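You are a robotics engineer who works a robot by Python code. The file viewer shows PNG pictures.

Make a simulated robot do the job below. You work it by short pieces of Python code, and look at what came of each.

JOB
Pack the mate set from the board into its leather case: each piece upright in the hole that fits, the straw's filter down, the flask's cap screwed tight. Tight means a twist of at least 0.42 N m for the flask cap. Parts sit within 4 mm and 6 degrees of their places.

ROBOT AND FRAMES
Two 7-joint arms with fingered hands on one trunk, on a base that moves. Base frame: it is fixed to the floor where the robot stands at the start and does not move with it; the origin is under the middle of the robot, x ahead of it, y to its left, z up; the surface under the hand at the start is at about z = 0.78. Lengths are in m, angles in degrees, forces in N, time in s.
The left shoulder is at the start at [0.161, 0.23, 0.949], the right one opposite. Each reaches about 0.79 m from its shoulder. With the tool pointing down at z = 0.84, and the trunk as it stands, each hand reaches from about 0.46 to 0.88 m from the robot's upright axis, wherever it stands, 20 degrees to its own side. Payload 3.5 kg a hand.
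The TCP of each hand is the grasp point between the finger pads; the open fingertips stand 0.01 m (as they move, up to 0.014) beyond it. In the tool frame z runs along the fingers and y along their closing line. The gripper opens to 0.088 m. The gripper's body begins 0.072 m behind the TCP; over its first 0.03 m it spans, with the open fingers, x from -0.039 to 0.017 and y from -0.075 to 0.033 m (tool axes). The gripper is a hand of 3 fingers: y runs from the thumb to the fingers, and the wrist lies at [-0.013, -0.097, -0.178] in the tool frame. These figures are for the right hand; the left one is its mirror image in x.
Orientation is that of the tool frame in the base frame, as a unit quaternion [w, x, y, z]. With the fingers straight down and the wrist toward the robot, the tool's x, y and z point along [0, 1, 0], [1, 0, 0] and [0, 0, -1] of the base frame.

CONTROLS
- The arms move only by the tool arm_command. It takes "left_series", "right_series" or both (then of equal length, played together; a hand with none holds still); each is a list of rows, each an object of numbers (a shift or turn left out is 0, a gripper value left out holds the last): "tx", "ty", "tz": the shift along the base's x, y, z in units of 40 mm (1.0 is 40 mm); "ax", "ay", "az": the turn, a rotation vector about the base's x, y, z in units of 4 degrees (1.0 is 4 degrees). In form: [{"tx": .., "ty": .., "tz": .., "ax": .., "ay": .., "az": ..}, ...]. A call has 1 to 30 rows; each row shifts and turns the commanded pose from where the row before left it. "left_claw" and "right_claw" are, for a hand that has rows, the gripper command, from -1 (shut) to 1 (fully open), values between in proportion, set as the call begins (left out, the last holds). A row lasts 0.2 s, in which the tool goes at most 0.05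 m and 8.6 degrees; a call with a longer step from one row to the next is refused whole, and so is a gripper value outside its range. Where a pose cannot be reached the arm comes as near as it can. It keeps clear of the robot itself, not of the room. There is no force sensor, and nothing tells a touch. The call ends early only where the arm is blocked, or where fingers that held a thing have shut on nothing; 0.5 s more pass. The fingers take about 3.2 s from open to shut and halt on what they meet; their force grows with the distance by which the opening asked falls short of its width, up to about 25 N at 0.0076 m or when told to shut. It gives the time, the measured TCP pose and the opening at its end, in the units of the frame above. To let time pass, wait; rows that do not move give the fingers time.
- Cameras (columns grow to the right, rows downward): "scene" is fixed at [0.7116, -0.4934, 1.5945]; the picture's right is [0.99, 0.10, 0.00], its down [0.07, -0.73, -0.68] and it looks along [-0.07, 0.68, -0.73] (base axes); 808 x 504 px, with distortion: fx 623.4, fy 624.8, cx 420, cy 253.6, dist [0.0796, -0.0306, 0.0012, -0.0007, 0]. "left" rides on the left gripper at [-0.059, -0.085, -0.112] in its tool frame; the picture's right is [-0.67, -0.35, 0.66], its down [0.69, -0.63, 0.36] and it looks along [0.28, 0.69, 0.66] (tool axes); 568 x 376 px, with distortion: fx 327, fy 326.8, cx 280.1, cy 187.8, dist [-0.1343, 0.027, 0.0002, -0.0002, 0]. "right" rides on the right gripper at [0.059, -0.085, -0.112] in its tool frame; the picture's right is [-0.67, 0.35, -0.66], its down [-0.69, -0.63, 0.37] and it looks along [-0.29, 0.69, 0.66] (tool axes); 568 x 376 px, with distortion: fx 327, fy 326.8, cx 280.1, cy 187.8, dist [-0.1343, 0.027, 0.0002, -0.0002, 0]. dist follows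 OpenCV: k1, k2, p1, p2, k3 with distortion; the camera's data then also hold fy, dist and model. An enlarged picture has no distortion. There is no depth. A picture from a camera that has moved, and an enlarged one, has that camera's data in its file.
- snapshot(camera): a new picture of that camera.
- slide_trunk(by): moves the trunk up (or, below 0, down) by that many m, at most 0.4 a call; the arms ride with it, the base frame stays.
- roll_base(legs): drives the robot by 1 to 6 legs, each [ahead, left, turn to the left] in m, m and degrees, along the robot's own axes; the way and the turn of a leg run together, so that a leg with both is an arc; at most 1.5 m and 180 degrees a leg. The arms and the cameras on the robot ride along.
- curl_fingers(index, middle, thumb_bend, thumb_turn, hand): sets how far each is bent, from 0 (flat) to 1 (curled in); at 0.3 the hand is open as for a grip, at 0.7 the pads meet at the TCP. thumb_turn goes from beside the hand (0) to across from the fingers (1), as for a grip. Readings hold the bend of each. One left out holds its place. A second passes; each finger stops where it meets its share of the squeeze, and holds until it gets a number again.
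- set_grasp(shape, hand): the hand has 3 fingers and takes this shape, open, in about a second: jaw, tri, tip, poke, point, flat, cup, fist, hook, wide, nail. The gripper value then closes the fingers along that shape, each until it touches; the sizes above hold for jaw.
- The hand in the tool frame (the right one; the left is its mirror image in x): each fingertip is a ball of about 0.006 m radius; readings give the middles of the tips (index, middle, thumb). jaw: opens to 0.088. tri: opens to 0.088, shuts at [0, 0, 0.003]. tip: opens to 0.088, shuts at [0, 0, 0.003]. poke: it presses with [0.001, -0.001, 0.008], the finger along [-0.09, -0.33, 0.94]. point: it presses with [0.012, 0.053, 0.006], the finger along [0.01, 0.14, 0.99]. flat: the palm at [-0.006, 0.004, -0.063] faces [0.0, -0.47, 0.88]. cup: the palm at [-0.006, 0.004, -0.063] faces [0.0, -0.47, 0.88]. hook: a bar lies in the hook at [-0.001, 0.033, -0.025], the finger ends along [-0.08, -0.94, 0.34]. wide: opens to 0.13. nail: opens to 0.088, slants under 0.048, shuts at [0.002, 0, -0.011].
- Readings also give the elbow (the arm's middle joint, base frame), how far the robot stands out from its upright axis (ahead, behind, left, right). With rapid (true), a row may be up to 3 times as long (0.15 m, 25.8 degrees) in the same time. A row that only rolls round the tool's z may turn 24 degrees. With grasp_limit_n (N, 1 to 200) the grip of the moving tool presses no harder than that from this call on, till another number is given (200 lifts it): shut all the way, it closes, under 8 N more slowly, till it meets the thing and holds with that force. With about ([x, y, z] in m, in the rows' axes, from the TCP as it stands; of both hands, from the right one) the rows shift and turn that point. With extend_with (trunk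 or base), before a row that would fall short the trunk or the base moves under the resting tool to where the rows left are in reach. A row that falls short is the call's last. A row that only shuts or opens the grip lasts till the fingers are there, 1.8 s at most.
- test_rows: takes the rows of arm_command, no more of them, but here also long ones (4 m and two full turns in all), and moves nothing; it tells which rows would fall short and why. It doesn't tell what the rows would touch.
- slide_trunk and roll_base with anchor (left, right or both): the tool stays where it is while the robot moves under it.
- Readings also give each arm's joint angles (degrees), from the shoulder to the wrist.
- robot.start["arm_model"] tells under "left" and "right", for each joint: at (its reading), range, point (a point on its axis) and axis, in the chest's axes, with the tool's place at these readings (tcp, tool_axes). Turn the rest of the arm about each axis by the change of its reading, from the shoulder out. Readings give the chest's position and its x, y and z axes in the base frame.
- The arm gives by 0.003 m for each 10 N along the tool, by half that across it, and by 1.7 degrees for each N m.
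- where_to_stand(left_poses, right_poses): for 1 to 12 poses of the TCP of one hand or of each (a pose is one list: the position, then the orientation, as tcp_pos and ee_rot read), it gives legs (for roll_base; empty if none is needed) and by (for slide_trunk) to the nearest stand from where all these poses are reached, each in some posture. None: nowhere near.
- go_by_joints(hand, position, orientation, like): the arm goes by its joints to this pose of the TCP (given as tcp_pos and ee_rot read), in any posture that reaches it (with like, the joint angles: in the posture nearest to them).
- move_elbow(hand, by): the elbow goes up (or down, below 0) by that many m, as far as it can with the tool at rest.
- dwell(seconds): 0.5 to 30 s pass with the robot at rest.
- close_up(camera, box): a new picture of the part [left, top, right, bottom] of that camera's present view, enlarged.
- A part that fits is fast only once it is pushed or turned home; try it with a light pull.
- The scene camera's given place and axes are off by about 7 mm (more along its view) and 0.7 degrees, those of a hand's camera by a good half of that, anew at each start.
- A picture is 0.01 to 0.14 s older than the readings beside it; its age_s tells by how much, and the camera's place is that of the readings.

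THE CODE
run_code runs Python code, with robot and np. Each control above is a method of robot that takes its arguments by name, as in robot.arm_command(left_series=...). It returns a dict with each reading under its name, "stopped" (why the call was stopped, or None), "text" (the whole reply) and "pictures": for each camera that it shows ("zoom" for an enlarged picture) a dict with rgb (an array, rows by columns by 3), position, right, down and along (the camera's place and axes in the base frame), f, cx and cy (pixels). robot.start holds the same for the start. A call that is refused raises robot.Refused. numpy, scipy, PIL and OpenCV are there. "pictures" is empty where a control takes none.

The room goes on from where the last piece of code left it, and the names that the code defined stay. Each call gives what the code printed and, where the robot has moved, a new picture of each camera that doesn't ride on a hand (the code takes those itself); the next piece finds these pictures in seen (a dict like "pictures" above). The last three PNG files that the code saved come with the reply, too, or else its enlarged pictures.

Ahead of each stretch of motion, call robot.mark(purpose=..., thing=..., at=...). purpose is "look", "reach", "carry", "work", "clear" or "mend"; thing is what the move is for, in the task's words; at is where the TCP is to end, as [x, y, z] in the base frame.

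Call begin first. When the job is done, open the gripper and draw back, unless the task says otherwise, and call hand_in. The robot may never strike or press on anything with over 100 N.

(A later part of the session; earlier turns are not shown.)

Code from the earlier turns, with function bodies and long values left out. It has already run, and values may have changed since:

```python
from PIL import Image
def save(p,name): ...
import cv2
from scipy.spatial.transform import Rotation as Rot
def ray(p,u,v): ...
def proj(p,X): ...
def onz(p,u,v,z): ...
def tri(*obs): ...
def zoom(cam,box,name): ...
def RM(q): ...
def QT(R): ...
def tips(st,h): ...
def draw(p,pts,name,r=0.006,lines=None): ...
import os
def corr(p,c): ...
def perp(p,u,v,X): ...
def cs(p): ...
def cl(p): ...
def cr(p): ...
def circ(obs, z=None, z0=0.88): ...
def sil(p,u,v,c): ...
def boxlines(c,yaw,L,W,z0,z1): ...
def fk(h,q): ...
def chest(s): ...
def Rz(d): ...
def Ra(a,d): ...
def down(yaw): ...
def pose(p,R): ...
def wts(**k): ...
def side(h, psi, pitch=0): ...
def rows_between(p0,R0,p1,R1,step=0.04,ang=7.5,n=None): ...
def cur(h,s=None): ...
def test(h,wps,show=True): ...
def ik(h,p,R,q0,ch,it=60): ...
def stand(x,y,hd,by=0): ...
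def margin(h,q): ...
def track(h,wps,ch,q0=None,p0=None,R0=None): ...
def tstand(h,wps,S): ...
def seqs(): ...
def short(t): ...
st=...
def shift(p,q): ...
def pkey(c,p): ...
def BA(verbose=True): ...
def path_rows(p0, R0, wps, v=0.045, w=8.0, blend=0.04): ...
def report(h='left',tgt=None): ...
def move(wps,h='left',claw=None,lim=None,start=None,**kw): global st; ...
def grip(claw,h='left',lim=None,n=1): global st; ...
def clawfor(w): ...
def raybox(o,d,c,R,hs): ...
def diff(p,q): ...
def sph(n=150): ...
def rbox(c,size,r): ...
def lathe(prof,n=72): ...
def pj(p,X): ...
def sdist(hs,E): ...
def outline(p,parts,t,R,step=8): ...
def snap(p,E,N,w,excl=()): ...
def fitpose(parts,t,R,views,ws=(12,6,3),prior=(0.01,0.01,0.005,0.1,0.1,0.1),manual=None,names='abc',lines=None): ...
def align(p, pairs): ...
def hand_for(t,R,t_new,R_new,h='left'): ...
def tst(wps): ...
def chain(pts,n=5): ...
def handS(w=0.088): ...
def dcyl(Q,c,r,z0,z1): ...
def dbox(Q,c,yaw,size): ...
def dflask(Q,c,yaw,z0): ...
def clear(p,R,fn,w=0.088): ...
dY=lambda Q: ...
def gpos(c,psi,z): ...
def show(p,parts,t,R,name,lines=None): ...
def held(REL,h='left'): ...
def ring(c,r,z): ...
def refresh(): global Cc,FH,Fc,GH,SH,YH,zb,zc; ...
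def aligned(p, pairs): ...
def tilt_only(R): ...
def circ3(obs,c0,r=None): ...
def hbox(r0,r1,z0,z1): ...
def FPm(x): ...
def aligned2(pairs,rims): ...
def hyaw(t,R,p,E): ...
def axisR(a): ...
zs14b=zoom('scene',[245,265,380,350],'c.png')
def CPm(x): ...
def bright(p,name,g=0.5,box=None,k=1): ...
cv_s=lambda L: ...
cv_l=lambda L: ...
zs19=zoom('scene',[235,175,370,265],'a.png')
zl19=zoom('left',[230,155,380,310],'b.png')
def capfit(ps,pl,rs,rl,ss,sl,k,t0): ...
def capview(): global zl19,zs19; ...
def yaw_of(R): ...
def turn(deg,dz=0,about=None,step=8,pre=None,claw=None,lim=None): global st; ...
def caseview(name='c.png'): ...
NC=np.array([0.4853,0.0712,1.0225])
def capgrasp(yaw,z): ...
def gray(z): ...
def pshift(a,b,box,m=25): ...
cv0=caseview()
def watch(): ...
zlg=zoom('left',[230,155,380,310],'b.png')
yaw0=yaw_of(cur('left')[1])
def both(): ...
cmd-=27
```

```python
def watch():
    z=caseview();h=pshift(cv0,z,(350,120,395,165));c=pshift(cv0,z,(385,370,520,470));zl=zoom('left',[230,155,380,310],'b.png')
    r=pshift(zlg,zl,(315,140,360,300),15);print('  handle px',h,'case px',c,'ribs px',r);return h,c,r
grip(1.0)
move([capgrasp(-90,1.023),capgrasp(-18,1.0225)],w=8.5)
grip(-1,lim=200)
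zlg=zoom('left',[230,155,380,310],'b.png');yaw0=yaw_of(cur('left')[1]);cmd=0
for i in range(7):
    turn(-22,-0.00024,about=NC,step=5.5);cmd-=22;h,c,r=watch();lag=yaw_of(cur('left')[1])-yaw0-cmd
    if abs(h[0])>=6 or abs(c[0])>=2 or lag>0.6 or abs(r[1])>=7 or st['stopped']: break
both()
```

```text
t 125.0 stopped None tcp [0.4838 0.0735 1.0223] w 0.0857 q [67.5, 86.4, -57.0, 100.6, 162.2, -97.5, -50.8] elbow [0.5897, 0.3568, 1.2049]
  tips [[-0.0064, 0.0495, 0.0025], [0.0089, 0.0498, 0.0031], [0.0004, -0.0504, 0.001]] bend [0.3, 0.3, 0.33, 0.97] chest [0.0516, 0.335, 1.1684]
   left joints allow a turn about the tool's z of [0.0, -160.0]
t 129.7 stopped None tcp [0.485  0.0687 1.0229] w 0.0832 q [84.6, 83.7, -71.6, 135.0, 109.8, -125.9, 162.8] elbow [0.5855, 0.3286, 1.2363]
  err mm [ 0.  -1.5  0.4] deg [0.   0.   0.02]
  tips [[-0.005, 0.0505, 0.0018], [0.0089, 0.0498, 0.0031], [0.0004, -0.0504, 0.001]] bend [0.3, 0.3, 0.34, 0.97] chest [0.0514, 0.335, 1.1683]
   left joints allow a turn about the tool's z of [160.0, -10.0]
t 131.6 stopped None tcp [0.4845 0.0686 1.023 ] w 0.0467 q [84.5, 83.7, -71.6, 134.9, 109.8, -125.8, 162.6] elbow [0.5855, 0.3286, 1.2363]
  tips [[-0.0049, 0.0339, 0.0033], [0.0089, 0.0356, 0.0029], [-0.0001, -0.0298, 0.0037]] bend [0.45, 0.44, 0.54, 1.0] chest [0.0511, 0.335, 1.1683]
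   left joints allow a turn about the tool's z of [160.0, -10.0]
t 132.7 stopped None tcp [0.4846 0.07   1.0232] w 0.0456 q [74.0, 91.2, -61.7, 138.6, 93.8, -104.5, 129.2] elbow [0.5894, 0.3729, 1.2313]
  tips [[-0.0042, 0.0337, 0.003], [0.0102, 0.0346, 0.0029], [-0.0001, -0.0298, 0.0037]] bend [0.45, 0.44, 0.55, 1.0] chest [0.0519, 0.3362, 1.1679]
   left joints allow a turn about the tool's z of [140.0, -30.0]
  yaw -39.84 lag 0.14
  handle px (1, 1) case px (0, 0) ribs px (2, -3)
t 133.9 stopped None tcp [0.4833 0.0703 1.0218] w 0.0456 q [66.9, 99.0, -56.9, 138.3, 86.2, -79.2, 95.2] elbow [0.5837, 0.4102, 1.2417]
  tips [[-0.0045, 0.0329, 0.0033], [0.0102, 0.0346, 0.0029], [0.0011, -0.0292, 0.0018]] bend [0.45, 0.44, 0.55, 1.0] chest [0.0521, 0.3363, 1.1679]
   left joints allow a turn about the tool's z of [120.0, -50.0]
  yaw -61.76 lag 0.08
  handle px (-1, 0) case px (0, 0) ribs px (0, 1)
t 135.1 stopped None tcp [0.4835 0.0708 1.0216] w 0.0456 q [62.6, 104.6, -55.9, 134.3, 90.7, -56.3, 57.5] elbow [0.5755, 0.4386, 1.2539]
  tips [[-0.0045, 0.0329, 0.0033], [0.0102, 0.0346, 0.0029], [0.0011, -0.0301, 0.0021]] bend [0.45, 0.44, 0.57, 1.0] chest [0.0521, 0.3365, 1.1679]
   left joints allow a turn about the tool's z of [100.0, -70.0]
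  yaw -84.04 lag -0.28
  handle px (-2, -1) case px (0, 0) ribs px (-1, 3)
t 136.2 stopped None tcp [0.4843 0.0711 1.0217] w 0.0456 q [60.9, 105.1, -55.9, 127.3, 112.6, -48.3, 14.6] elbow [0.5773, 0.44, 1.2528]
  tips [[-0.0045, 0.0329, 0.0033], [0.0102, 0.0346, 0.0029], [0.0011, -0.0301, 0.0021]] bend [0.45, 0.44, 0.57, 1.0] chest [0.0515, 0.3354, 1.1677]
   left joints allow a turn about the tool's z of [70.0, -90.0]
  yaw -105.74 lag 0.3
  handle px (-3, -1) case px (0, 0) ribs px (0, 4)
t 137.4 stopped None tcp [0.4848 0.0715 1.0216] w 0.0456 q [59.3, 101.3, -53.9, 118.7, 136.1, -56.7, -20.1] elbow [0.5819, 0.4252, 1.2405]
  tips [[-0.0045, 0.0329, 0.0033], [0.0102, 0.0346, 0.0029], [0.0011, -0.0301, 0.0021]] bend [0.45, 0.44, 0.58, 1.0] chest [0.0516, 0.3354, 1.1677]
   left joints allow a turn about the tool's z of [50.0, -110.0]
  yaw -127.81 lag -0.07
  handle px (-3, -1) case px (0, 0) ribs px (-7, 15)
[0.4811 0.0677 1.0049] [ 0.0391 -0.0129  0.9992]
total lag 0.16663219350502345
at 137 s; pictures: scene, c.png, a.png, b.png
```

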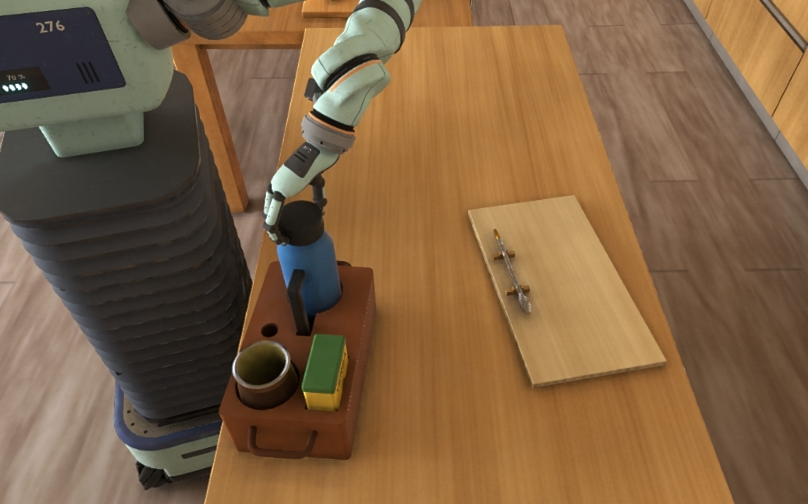

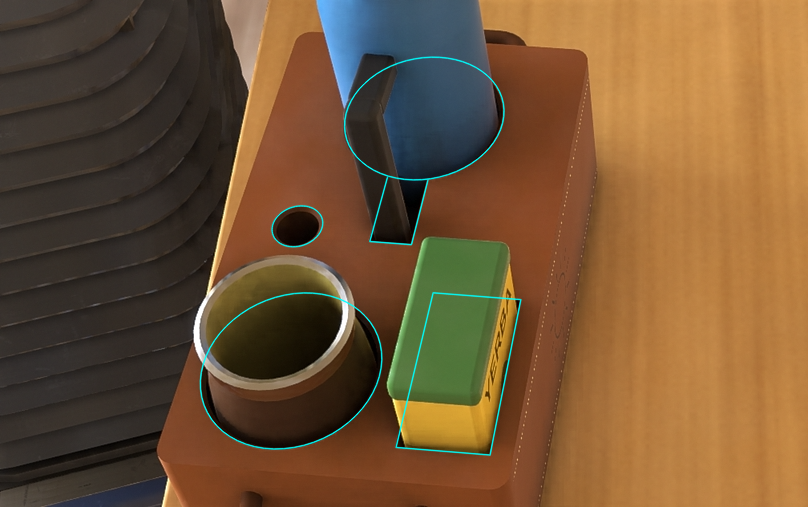

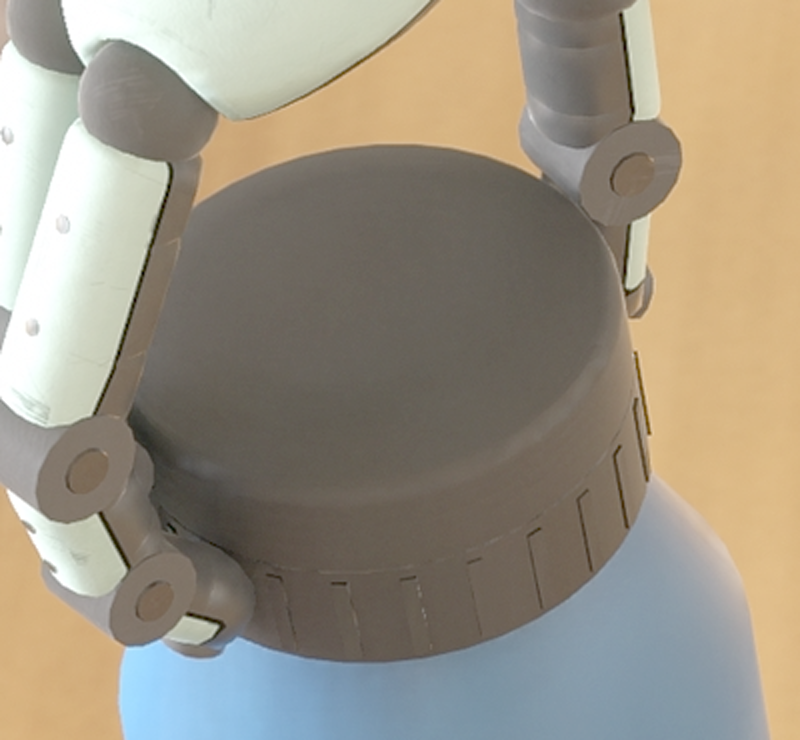

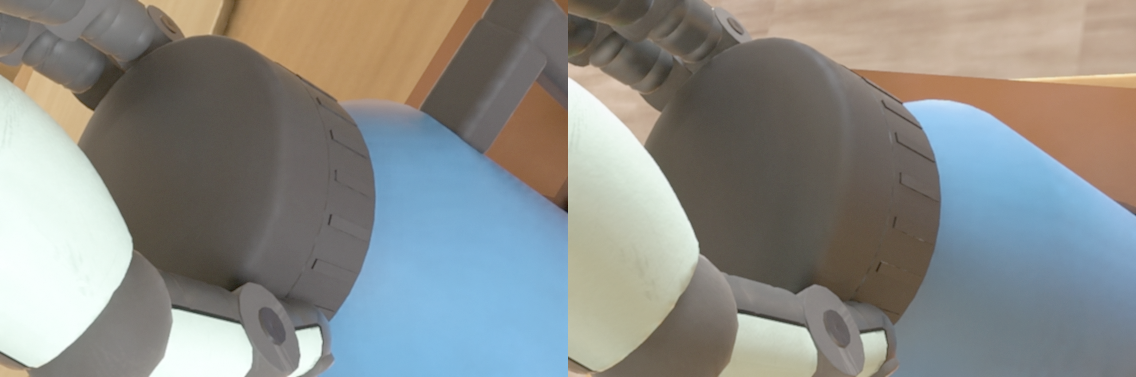

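```python
for i in range(2):
    turn(-23.5,-0.00026,about=NC,step=6);cmd-=23.5;h,c,r=watch();lag=(yaw_of(cur('left')[1])-yaw0-cmd+180)%360-180
    if abs(h[0])>=7 or abs(c[0])>=2 or lag>0.6 or st['stopped']: break
both()
```

```text
t 138.7 stopped None tcp [0.485  0.0723 1.0223] w 0.0455 q [62.5, 94.3, -54.7, 109.2, 151.5, -75.9, -40.2] elbow [0.5876, 0.3973, 1.2202]
  tips [[-0.0045, 0.0329, 0.0033], [0.0102, 0.0346, 0.0029], [0.0011, -0.0301, 0.0021]] bend [0.45, 0.44, 0.58, 1.0] chest [0.0516, 0.3353, 1.1675]
   left joints allow a turn about the tool's z of [30.0, -140.0]
  yaw -151.59 lag -0.28
  handle px (-4, -2) case px (0, 0) ribs px (-3, 4)
t 139.8 stopped None tcp [0.4859 0.0719 1.0208] w 0.0457 q [65.6, 86.1, -54.7, 100.7, 161.3, -97.5, -50.3] elbow [0.5937, 0.3586, 1.2009]
  tips [[-0.0045, 0.0329, 0.0033], [0.0102, 0.0346, 0.0029], [0.0011, -0.0301, 0.0021]] bend [0.45, 0.44, 0.57, 1.0] chest [0.0522, 0.3361, 1.1688]
   left joints allow a turn about the tool's z of [10.0, -160.0]
  yaw -174.89 lag 0.2
  handle px (-4, -1) case px (0, 0) ribs px (-2, 3)
[0.4806 0.072  1.0041] [ 0.0147 -0.0347  0.9993]
total lag 0.08449945493364908
at 140 s; pictures: scene, c.png, a.png, b.png
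```

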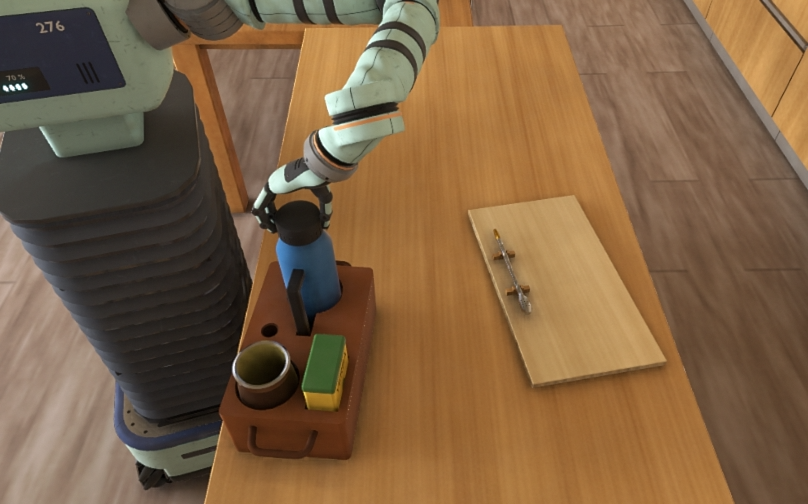

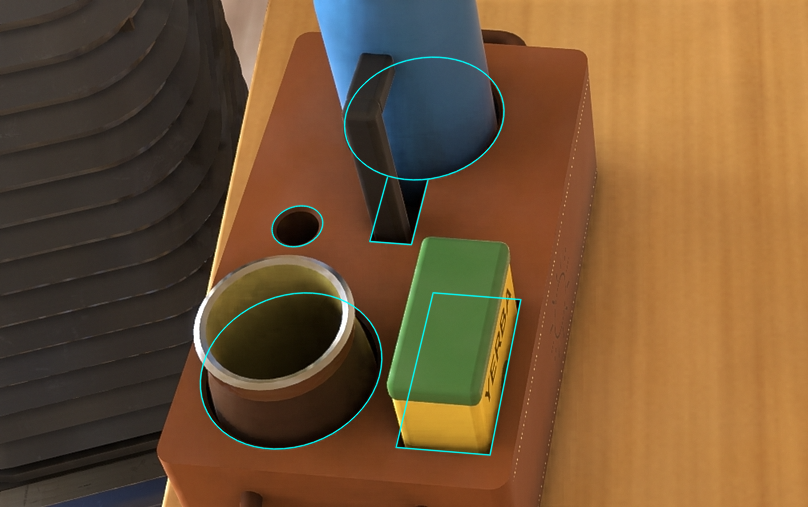

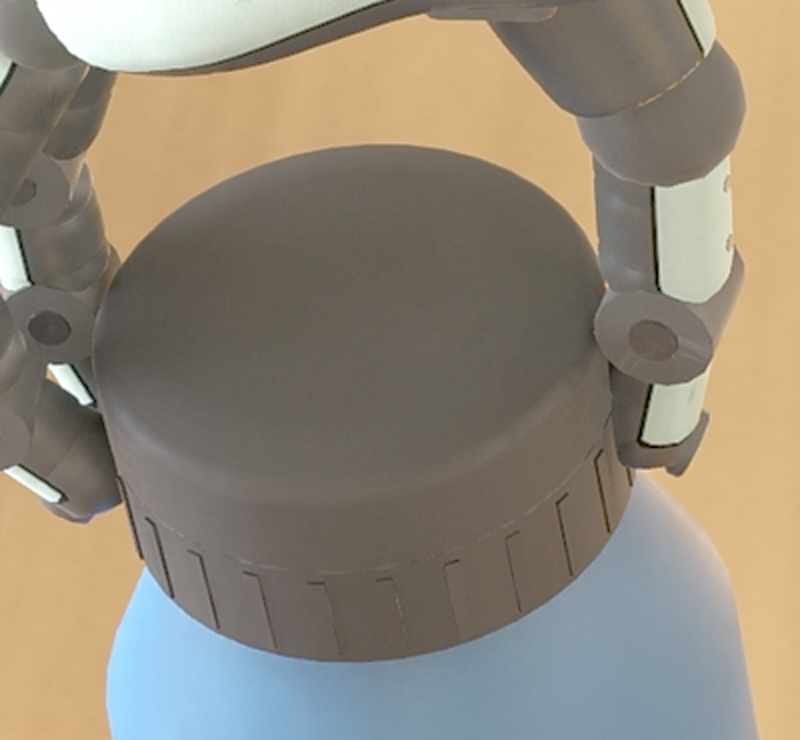

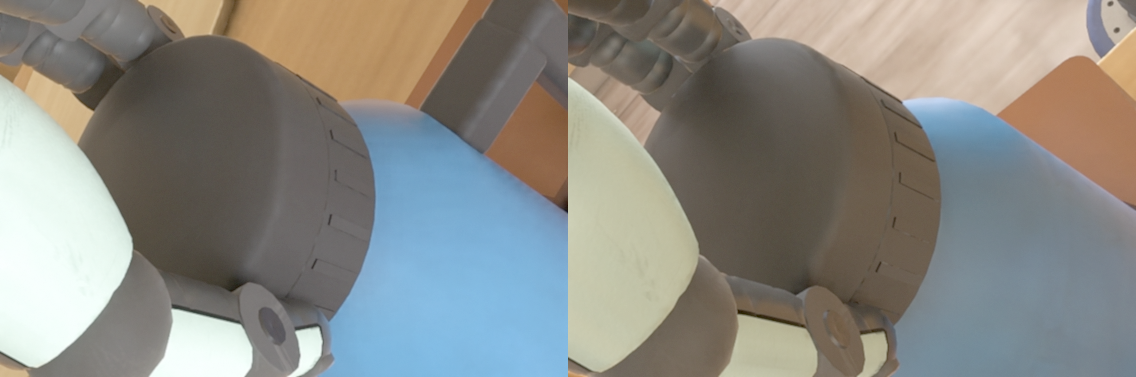

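```python
grip(1.0)
move([capgrasp(-90,1.0215),capgrasp(-18,1.021)],w=8.5)
capview()
CPf=CPm([0.0296,0,0.0293,0.004])
t1,_=fitpose(CPf,[*NC[:2],1.006],np.eye(3),[(cs(zs19),[(395,0,808,330),(0,0,250,240)]),(cl(zl19),[(0,60,135,377),(0,0,200,50),(0,320,330,377)])],ws=(10,5,3),prior=(.01,.01,.01,.002,.002,.001))
FB=[lathe([(0.038,0.1),(0.038,0.194),(0.0238,0.219)])]
t2,_=fitpose(FB,[*NC[:2],0.7875],np.eye(3),[(cs(zs19),[(0,0,808,370),(300,0,500,507)]),(cl(zl19),[(0,0,385,377)])],ws=(10,5,3),prior=(.01,.01,.01,.002,.002,.001),names='cd');os.remove('d.png')
```

```text
t 141.3 stopped None tcp [0.4858 0.0725 1.0197] w 0.0862 q [65.4, 86.2, -54.7, 100.8, 161.2, -97.3, -50.4] elbow [0.5937, 0.3586, 1.2009]
  tips [[-0.0052, 0.0506, 0.0022], [0.0104, 0.0498, 0.0035], [0.0, -0.0508, 0.0012]] bend [0.31, 0.3, 0.3, 0.97] chest [0.0522, 0.336, 1.1688]
   left joints allow a turn about the tool's z of [10.0, -160.0]
t 146.0 stopped None tcp [0.4841 0.0697 1.0197] w 0.0861 q [83.8, 83.5, -71.3, 135.1, 109.8, -126.0, 163.1] elbow [0.5845, 0.3302, 1.2332]
  err mm [-0.9 -0.5 -1.3] deg [0.35 0.11 0.02]
  tips [[-0.0052, 0.0506, 0.0022], [0.0104, 0.0498, 0.0035], [0.0, -0.0508, 0.0012]] bend [0.31, 0.3, 0.29, 0.97] chest [0.0512, 0.3353, 1.1687]
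   left joints allow a turn about the tool's z of [160.0, 0.0]
[0.4888 0.0676 1.003 ] [0.0048 0.0352 0.9994]
fit [0.4856 0.0708 1.0077] rot [-0.48 -0.02  0.  ] axis [-0.0004  0.0083  1.    ] n [70, 54] med px 0.24
fit [0.4855 0.0709 0.7843] rot [-0.    0.01 -0.  ] axis [0.0001 0.     1.    ] n [35, 27] med px 0.06
at 146 s; pictures: scene, a.png, b.png, c.png
```

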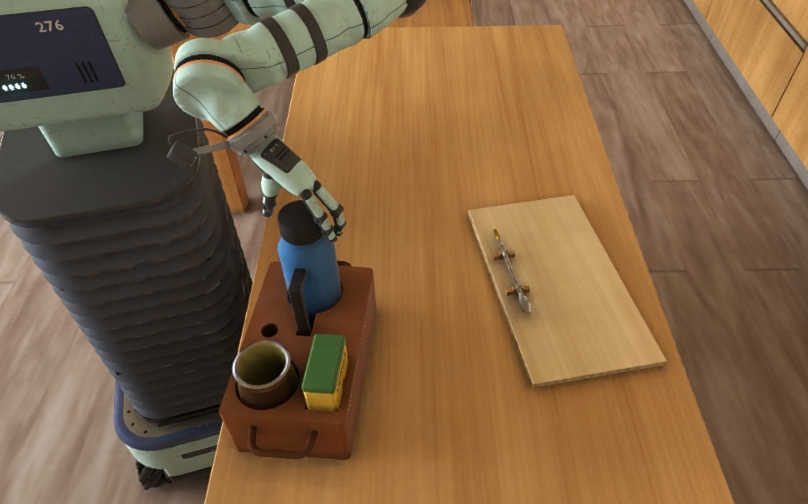

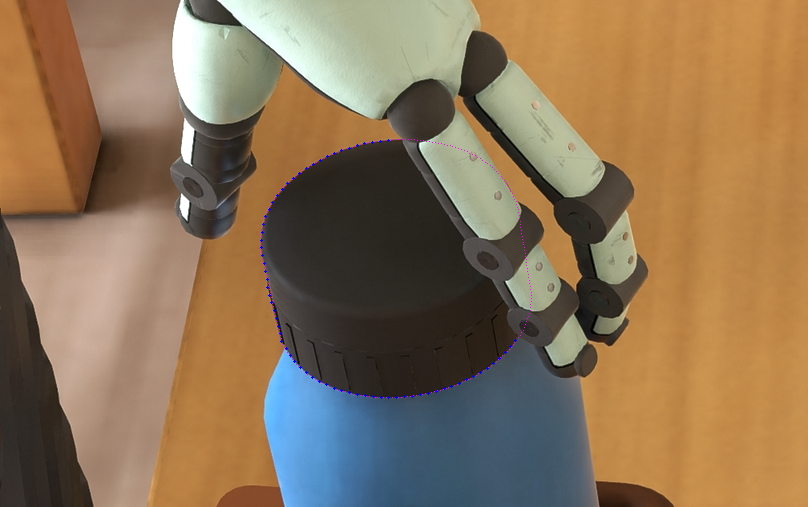

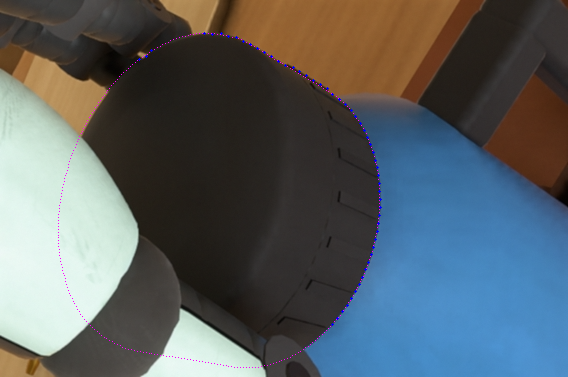

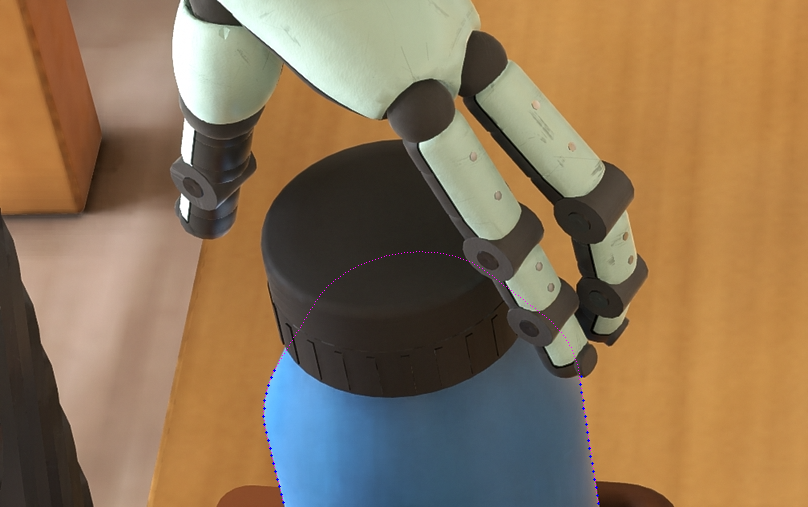

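```python
NC=np.array([0.4855,0.0709,1.0225])
grip(-1,lim=200)
zlg=zoom('left',[230,155,380,310],'b.png');yaw0=yaw_of(cur('left')[1]);cmd=0
for i in range(7):
    turn(-22,-0.00015,about=NC,step=5.5);cmd-=22;h,c,r=watch();lag=(yaw_of(cur('left')[1])-yaw0-cmd+180)%360-180
    if abs(h[0])>=7 or abs(c[0])>=2 or lag>0.55 or st['stopped']: break
both()
```

```text
t 148.1 stopped None tcp [0.4843 0.0698 1.0199] w 0.0472 q [83.8, 83.6, -71.2, 135.1, 109.7, -125.9, 162.9] elbow [0.5845, 0.3302, 1.2332]
  tips [[-0.0045, 0.0324, 0.003], [0.0088, 0.0331, 0.003], [-0.0003, -0.0311, 0.0027]] bend [0.46, 0.46, 0.51, 1.0] chest [0.0513, 0.3354, 1.1687]
   left joints allow a turn about the tool's z of [160.0, 0.0]
t 149.2 stopped None tcp [0.4849 0.0711 1.0202] w 0.0454 q [73.1, 91.2, -61.2, 138.7, 93.5, -104.2, 128.7] elbow [0.5895, 0.3727, 1.2289]
  tips [[-0.0045, 0.0324, 0.003], [0.0088, 0.0331, 0.003], [-0.0007, -0.0307, 0.0026]] bend [0.46, 0.47, 0.54, 0.99] chest [0.0516, 0.3357, 1.1687]
   left joints allow a turn about the tool's z of [140.0, -30.0]
  yaw -40.2 lag -0.13
  handle px (-1, 1) case px (0, 0) ribs px (3, -3)
t 150.3 stopped None tcp [0.4853 0.0712 1.02  ] w 0.0454 q [65.8, 99.2, -56.4, 138.1, 85.7, -78.2, 94.5] elbow [0.5833, 0.4122, 1.2423]
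  tips [[-0.0045, 0.0324, 0.003], [0.0088, 0.0331, 0.003], [-0.0007, -0.0307, 0.0026]] bend [0.46, 0.47, 0.54, 0.99] chest [0.0516, 0.3362, 1.1694]
   left joints allow a turn about the tool's z of [120.0, -50.0]
  yaw -62.09 lag 0.11
  handle px (-2, -1) case px (0, 0) ribs px (5, -3)
t 151.6 stopped None tcp [0.4852 0.0707 1.0201] w 0.0454 q [61.9, 104.3, -55.5, 133.9, 91.3, -56.5, 56.9] elbow [0.5751, 0.4374, 1.2537]
  tips [[-0.0045, 0.0324, 0.003], [0.0104, 0.0321, 0.0033], [-0.0007, -0.0307, 0.0026]] bend [0.46, 0.47, 0.54, 0.99] chest [0.0521, 0.3358, 1.1693]
   left joints allow a turn about the tool's z of [100.0, -70.0]
  yaw -84.04 lag 0.05
  handle px (-3, 0) case px (0, 0) ribs px (15, 10)
t 152.9 stopped None tcp [0.4857 0.07   1.021 ] w 0.0451 q [60.1, 104.8, -55.3, 127.1, 111.9, -48.5, 15.3] elbow [0.5748, 0.4397, 1.2521]
  tips [[-0.0034, 0.0317, 0.0024], [0.0106, 0.0314, 0.0025], [-0.0044, -0.0307, 0.0038]] bend [0.46, 0.47, 0.55, 0.97] chest [0.0527, 0.3347, 1.1692]
   left joints allow a turn about the tool's z of [70.0, -90.0]
  yaw -105.4 lag 0.64
  handle px (-3, -1) case px (0, 0) ribs px (15, -11)
[0.4837 0.0652 1.0043] [ 0.0407 -0.005   0.9992]
total lag 0.6698250650808859
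at 153 s; pictures: scene, c.png, a.png, b.png
```

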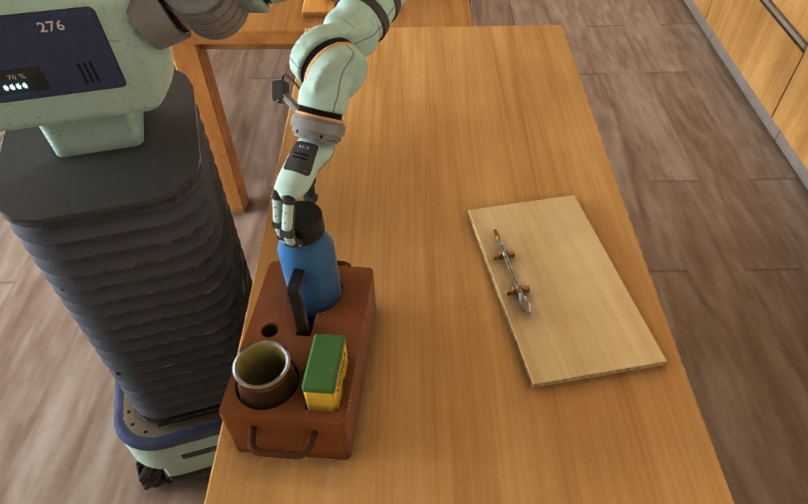

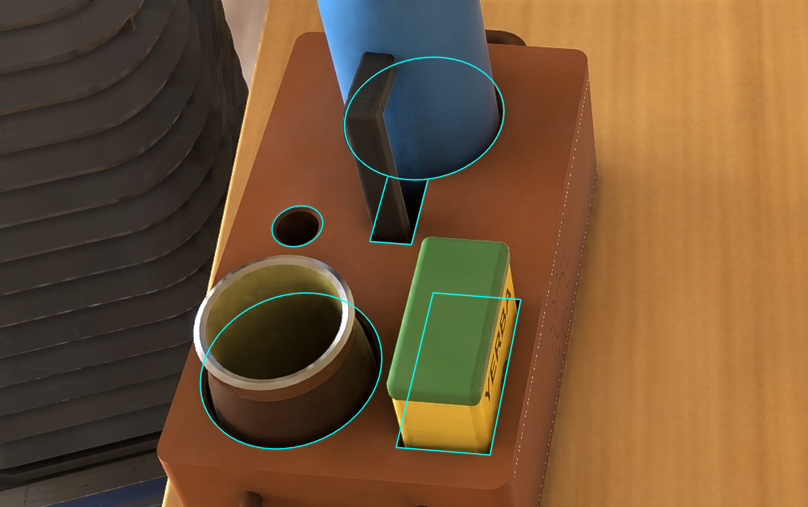

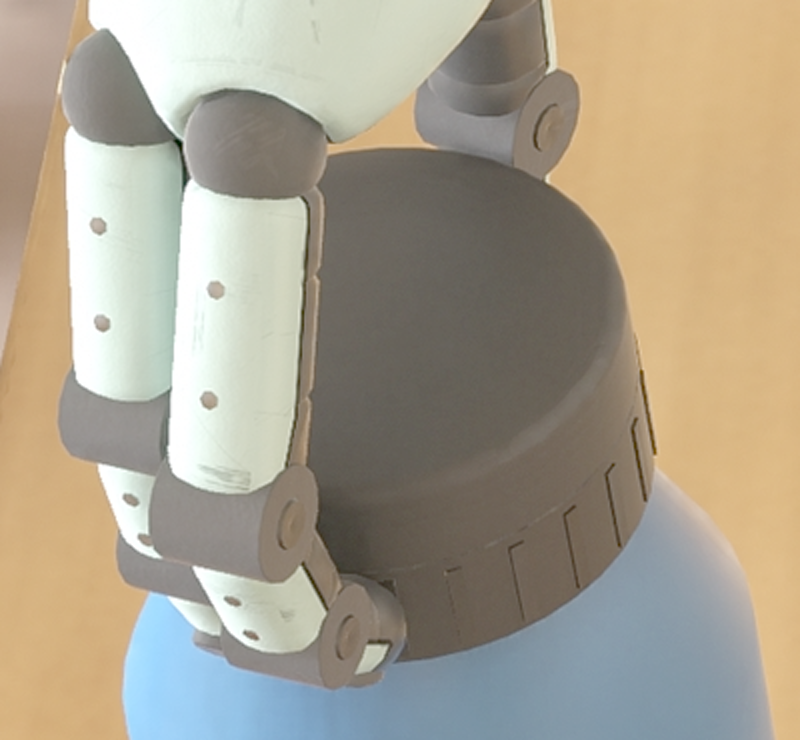

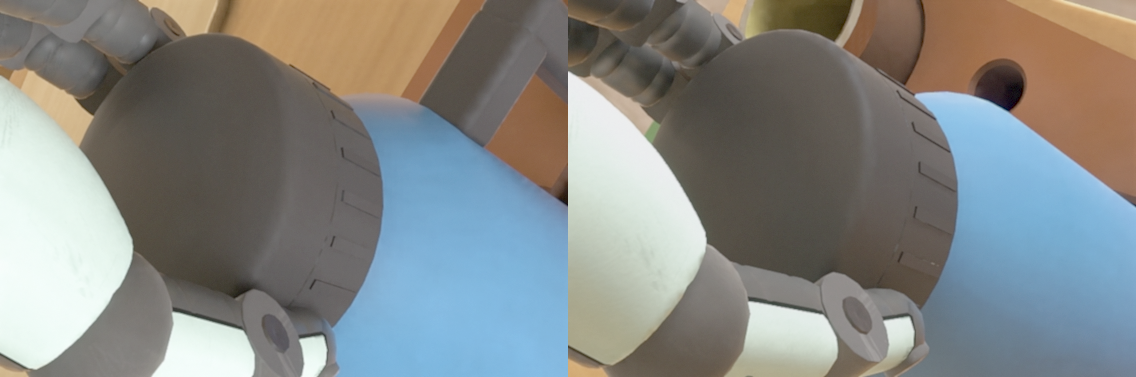

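```python
zs_prev=zs19;zl_prev=zl19
turn(-12,0,about=NC,step=3);cmd-=12;h,c,r=watch();both()
Image.fromarray(np.hstack([(255*(np.array(z['rgb'])/255.)**.55).astype('uint8') for z in (zl_prev,zl19)])).save('b.png')
```

```text
t 154.2 stopped None tcp [0.4859 0.0699 1.021 ] w 0.0451 q [59.2, 103.3, -54.4, 122.7, 125.1, -51.1, -4.6] elbow [0.5805, 0.4343, 1.2431]
  tips [[-0.0045, 0.0324, 0.0032], [0.0098, 0.0307, 0.0044], [-0.0016, -0.0309, 0.0022]] bend [0.47, 0.47, 0.53, 0.99] chest [0.0532, 0.3344, 1.1692]
   left joints allow a turn about the tool's z of [60.0, -100.0]
  yaw -116.71 lag 0.69
  handle px (-3, -2) case px (0, 0) ribs px (15, 15)
[0.483  0.0656 1.0043] [ 0.0398 -0.011   0.9991]
total lag 1.360489041951837
at 154 s; pictures: scene, c.png, a.png, b.png
```

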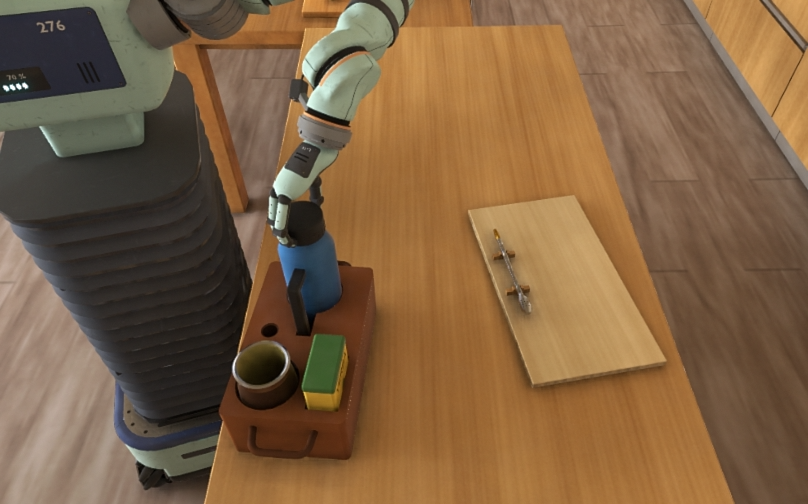

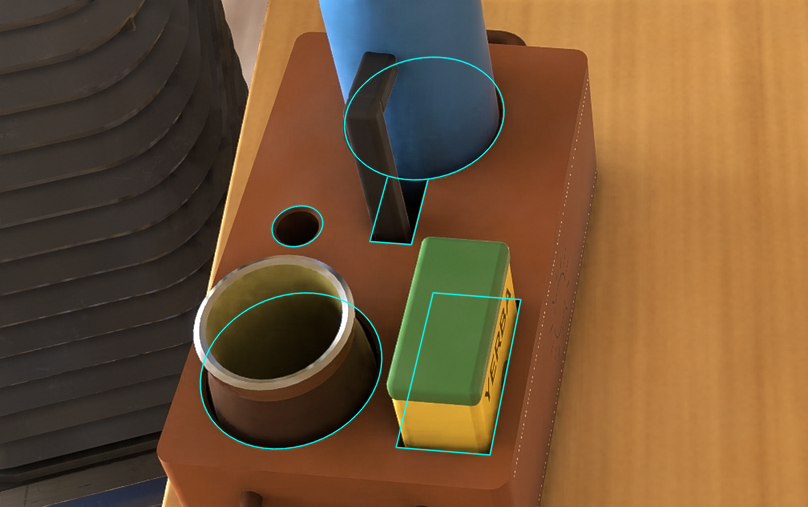

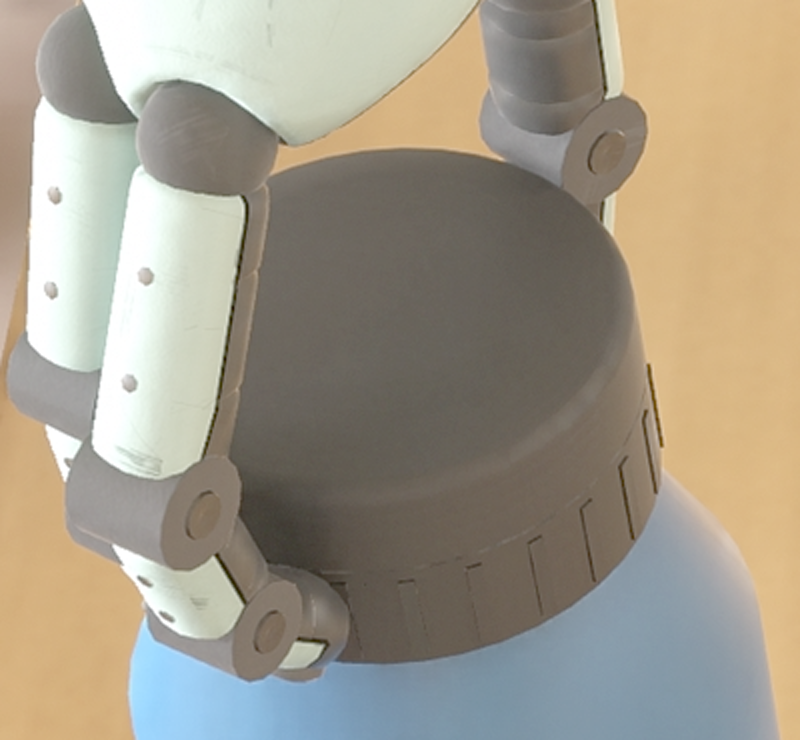

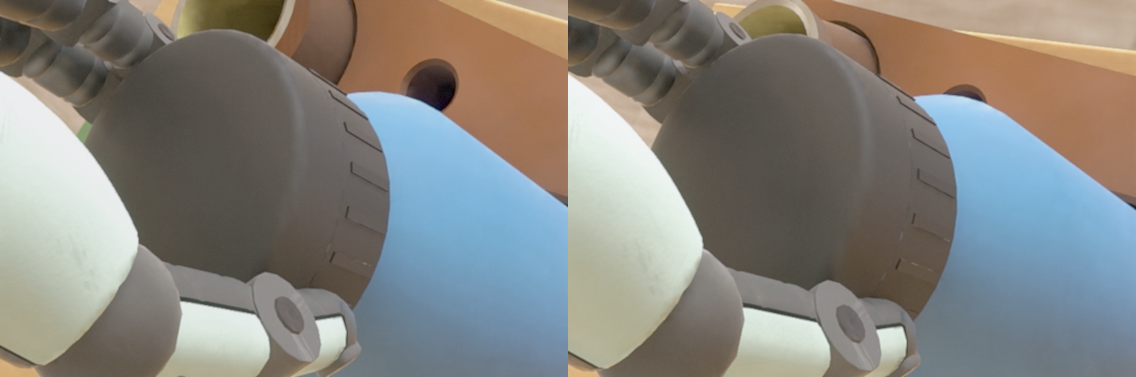

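```python
z=zoom('scene',[245,265,380,350],'c.png')
Image.fromarray(cv2.resize(np.hstack([(255*(np.array(q['rgb'])[200:450,240:480]/255.)**.5).astype('uint8') for q in (zs14b,z)]),None,fx=2.4,fy=2.4,interpolation=cv2.INTER_CUBIC)).save('c.png')
def unroll(p,c,z0,a0=-150,a1=10):
    A=np.radians(np.arange(a0,a1,0.2));Z=z0+np.arange(0.016,-0.002,-0.00015)
    X=np.stack(np.broadcast_arrays(c[0]+.0298*np.cos(A)[None],c[1]+.0298*np.sin(A)[None],Z[:,None]),-1);u=pj(p,X.reshape(-1,3)).reshape(len(Z),len(A),2).astype('float32')
    return (255*(cv2.remap(np.array(p['rgb']).astype('uint8'),u[...,0],u[...,1],cv2.INTER_CUBIC)/255.)**.45).astype('uint8')
def capxy(zs,ex):
    t,_=fitpose(CPf,[*NC[:2],1.0068],np.eye(3),[(cs(zs),ex)],ws=(8,4,3),prior=(.01,.01,.0001,.0005,.0005,.001),names='a');return t
ta=capxy(zs_prev,[(0,0,405,507),(455,0,510,165)]);tb=capxy(zs19,[(0,0,380,507),(440,0,530,190)])
Image.fromarray(np.vstack([unroll(cs(zs_prev),ta,ta[2]),unroll(cs(zs19),tb,tb[2])])).save('b.png');os.remove('a.png')
```

```text
fit [0.4844 0.0705 1.0068] rot [-0. -0. -0.] axis [-0.  0.  1.] n [48] med px 0.22
fit [0.4853 0.0704 1.0068] rot [-0. -0. -0.] axis [-0.  0.  1.] n [47] med px 0.24
at 154 s; pictures: c.png, b.png
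```

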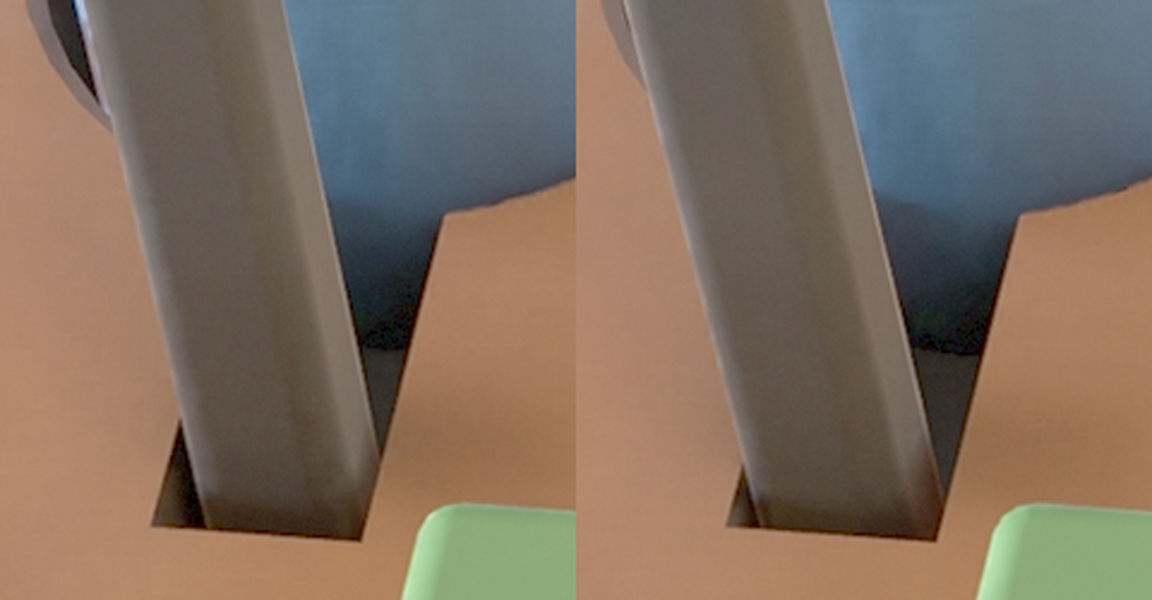

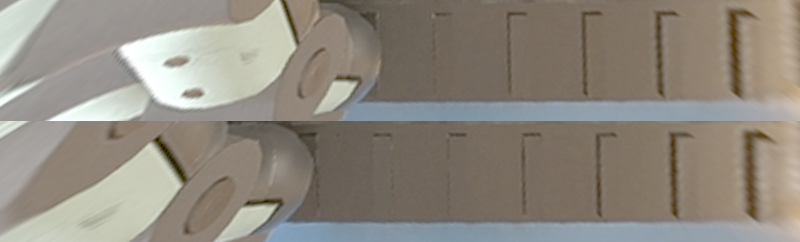

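```python
zs_prev=zs19;zl_prev=zl19;ta=tb
turn(-7,0,about=NC,step=2.4);cmd-=7;h,c,r=watch();both()
tb=capxy(zs19,[(0,0,370,507),(440,0,540,210)])
Image.fromarray(np.hstack([(255*(np.array(z['rgb'])/255.)**.55).astype('uint8') for z in (zl_prev,zl19)])).save('a.png')
Image.fromarray(np.vstack([unroll(cs(zs_prev),ta,ta[2]),unroll(cs(zs19),tb,tb[2])])).save('b.png')
```

```text
t 155.2 stopped None tcp [0.4863 0.0685 1.0198] w 0.0446 q [58.6, 102.0, -53.6, 120.2, 131.4, -54.0, -14.1] elbow [0.5833, 0.4297, 1.2447]
  tips [[-0.0045, 0.0324, 0.0032], [0.0116, 0.0299, 0.0044], [-0.0016, -0.0309, 0.0022]] bend [0.46, 0.48, 0.52, 1.0] chest [0.0542, 0.3337, 1.1689]
   left joints allow a turn about the tool's z of [60.0, -110.0]
  yaw -123.1 lag 0.61
  handle px (-9, 0) case px (-14, 5) ribs px (15, 15)
[0.4829 0.0645 1.0031] [ 0.0377 -0.011   0.9992]
total lag 1.9688272998443779
fit [0.4843 0.0706 1.0068] rot [-0. -0. -0.] axis [-0.      0.0001  1.    ] n [47] med px 0.28
at 155 s; pictures: scene, c.png, a.png, b.png
```

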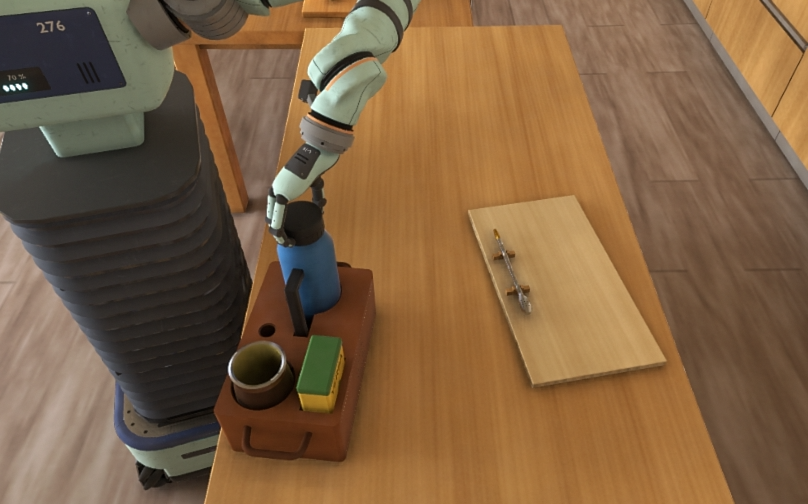

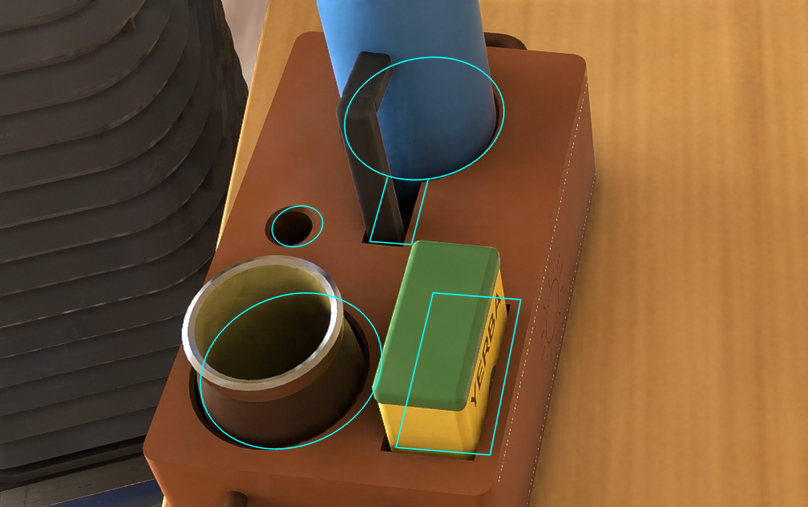

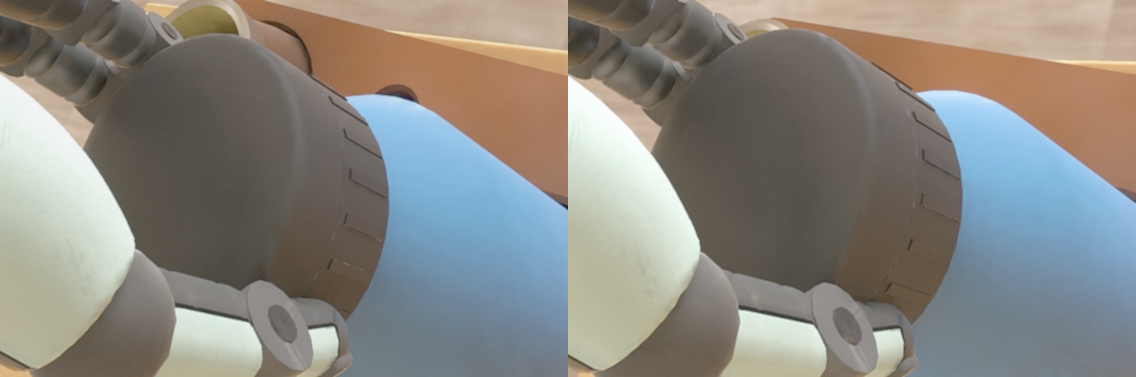

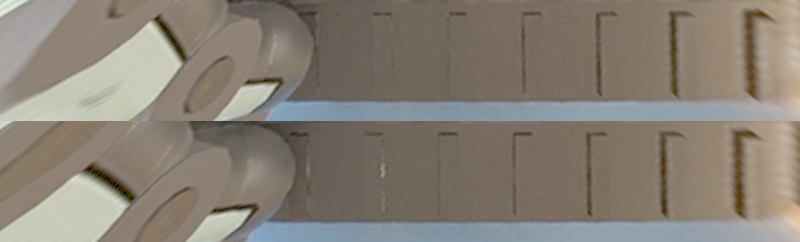

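```python
p,R=cur('left');y1=yaw_of(R)
robot.mark(purpose='clear',thing='flask cap',at=(p+[0,0,0.05]).tolist())
grip(1.0)
print('spring back deg',yaw_of(cur('left')[1])-y1,'commanded',yaw0+cmd,np.degrees(Rot.from_matrix(cur('left')[1]@R.T).as_rotvec()))
zs_prev=zs19;ta=tb;capview();tb=capxy(zs19,[(0,0,370,507),(440,0,560,210)])
Image.fromarray(np.vstack([unroll(cs(zs_prev),ta,ta[2]),unroll(cs(zs19),tb,tb[2])])).save('b.png');os.remove('a.png')
zs20=zoom('scene',[225,300,360,390],'c.png');bright(zs20,'c.png',0.7)
zs21=zoom('scene',[465,220,600,320],'a.png')
```

```text
t 156.7 stopped None tcp [0.4854 0.0707 1.0207] w 0.086 q [58.6, 101.4, -53.4, 119.5, 133.1, -55.5, -16.2] elbow [0.579, 0.4289, 1.2409]
  tips [[-0.0047, 0.0493, 0.0029], [0.0082, 0.0498, 0.0032], [-0.0006, -0.0509, 0.0011]] bend [0.31, 0.3, 0.3, 0.97] chest [0.0518, 0.3351, 1.1696]
   left joints allow a turn about the tool's z of [60.0, -110.0]
spring back deg -2.173094774955871 commanded -125.07119671909686 [ 0.2537  0.0418 -2.173 ]
[0.4819 0.0669 1.004 ] [ 0.0379 -0.0169  0.9991]
fit [0.4858 0.0683 1.0068] rot [-0. -0. -0.] axis [-0.  0.  1.] n [48] med px 0.22
at 157 s; pictures: scene, b.png, c.png, a.png
```

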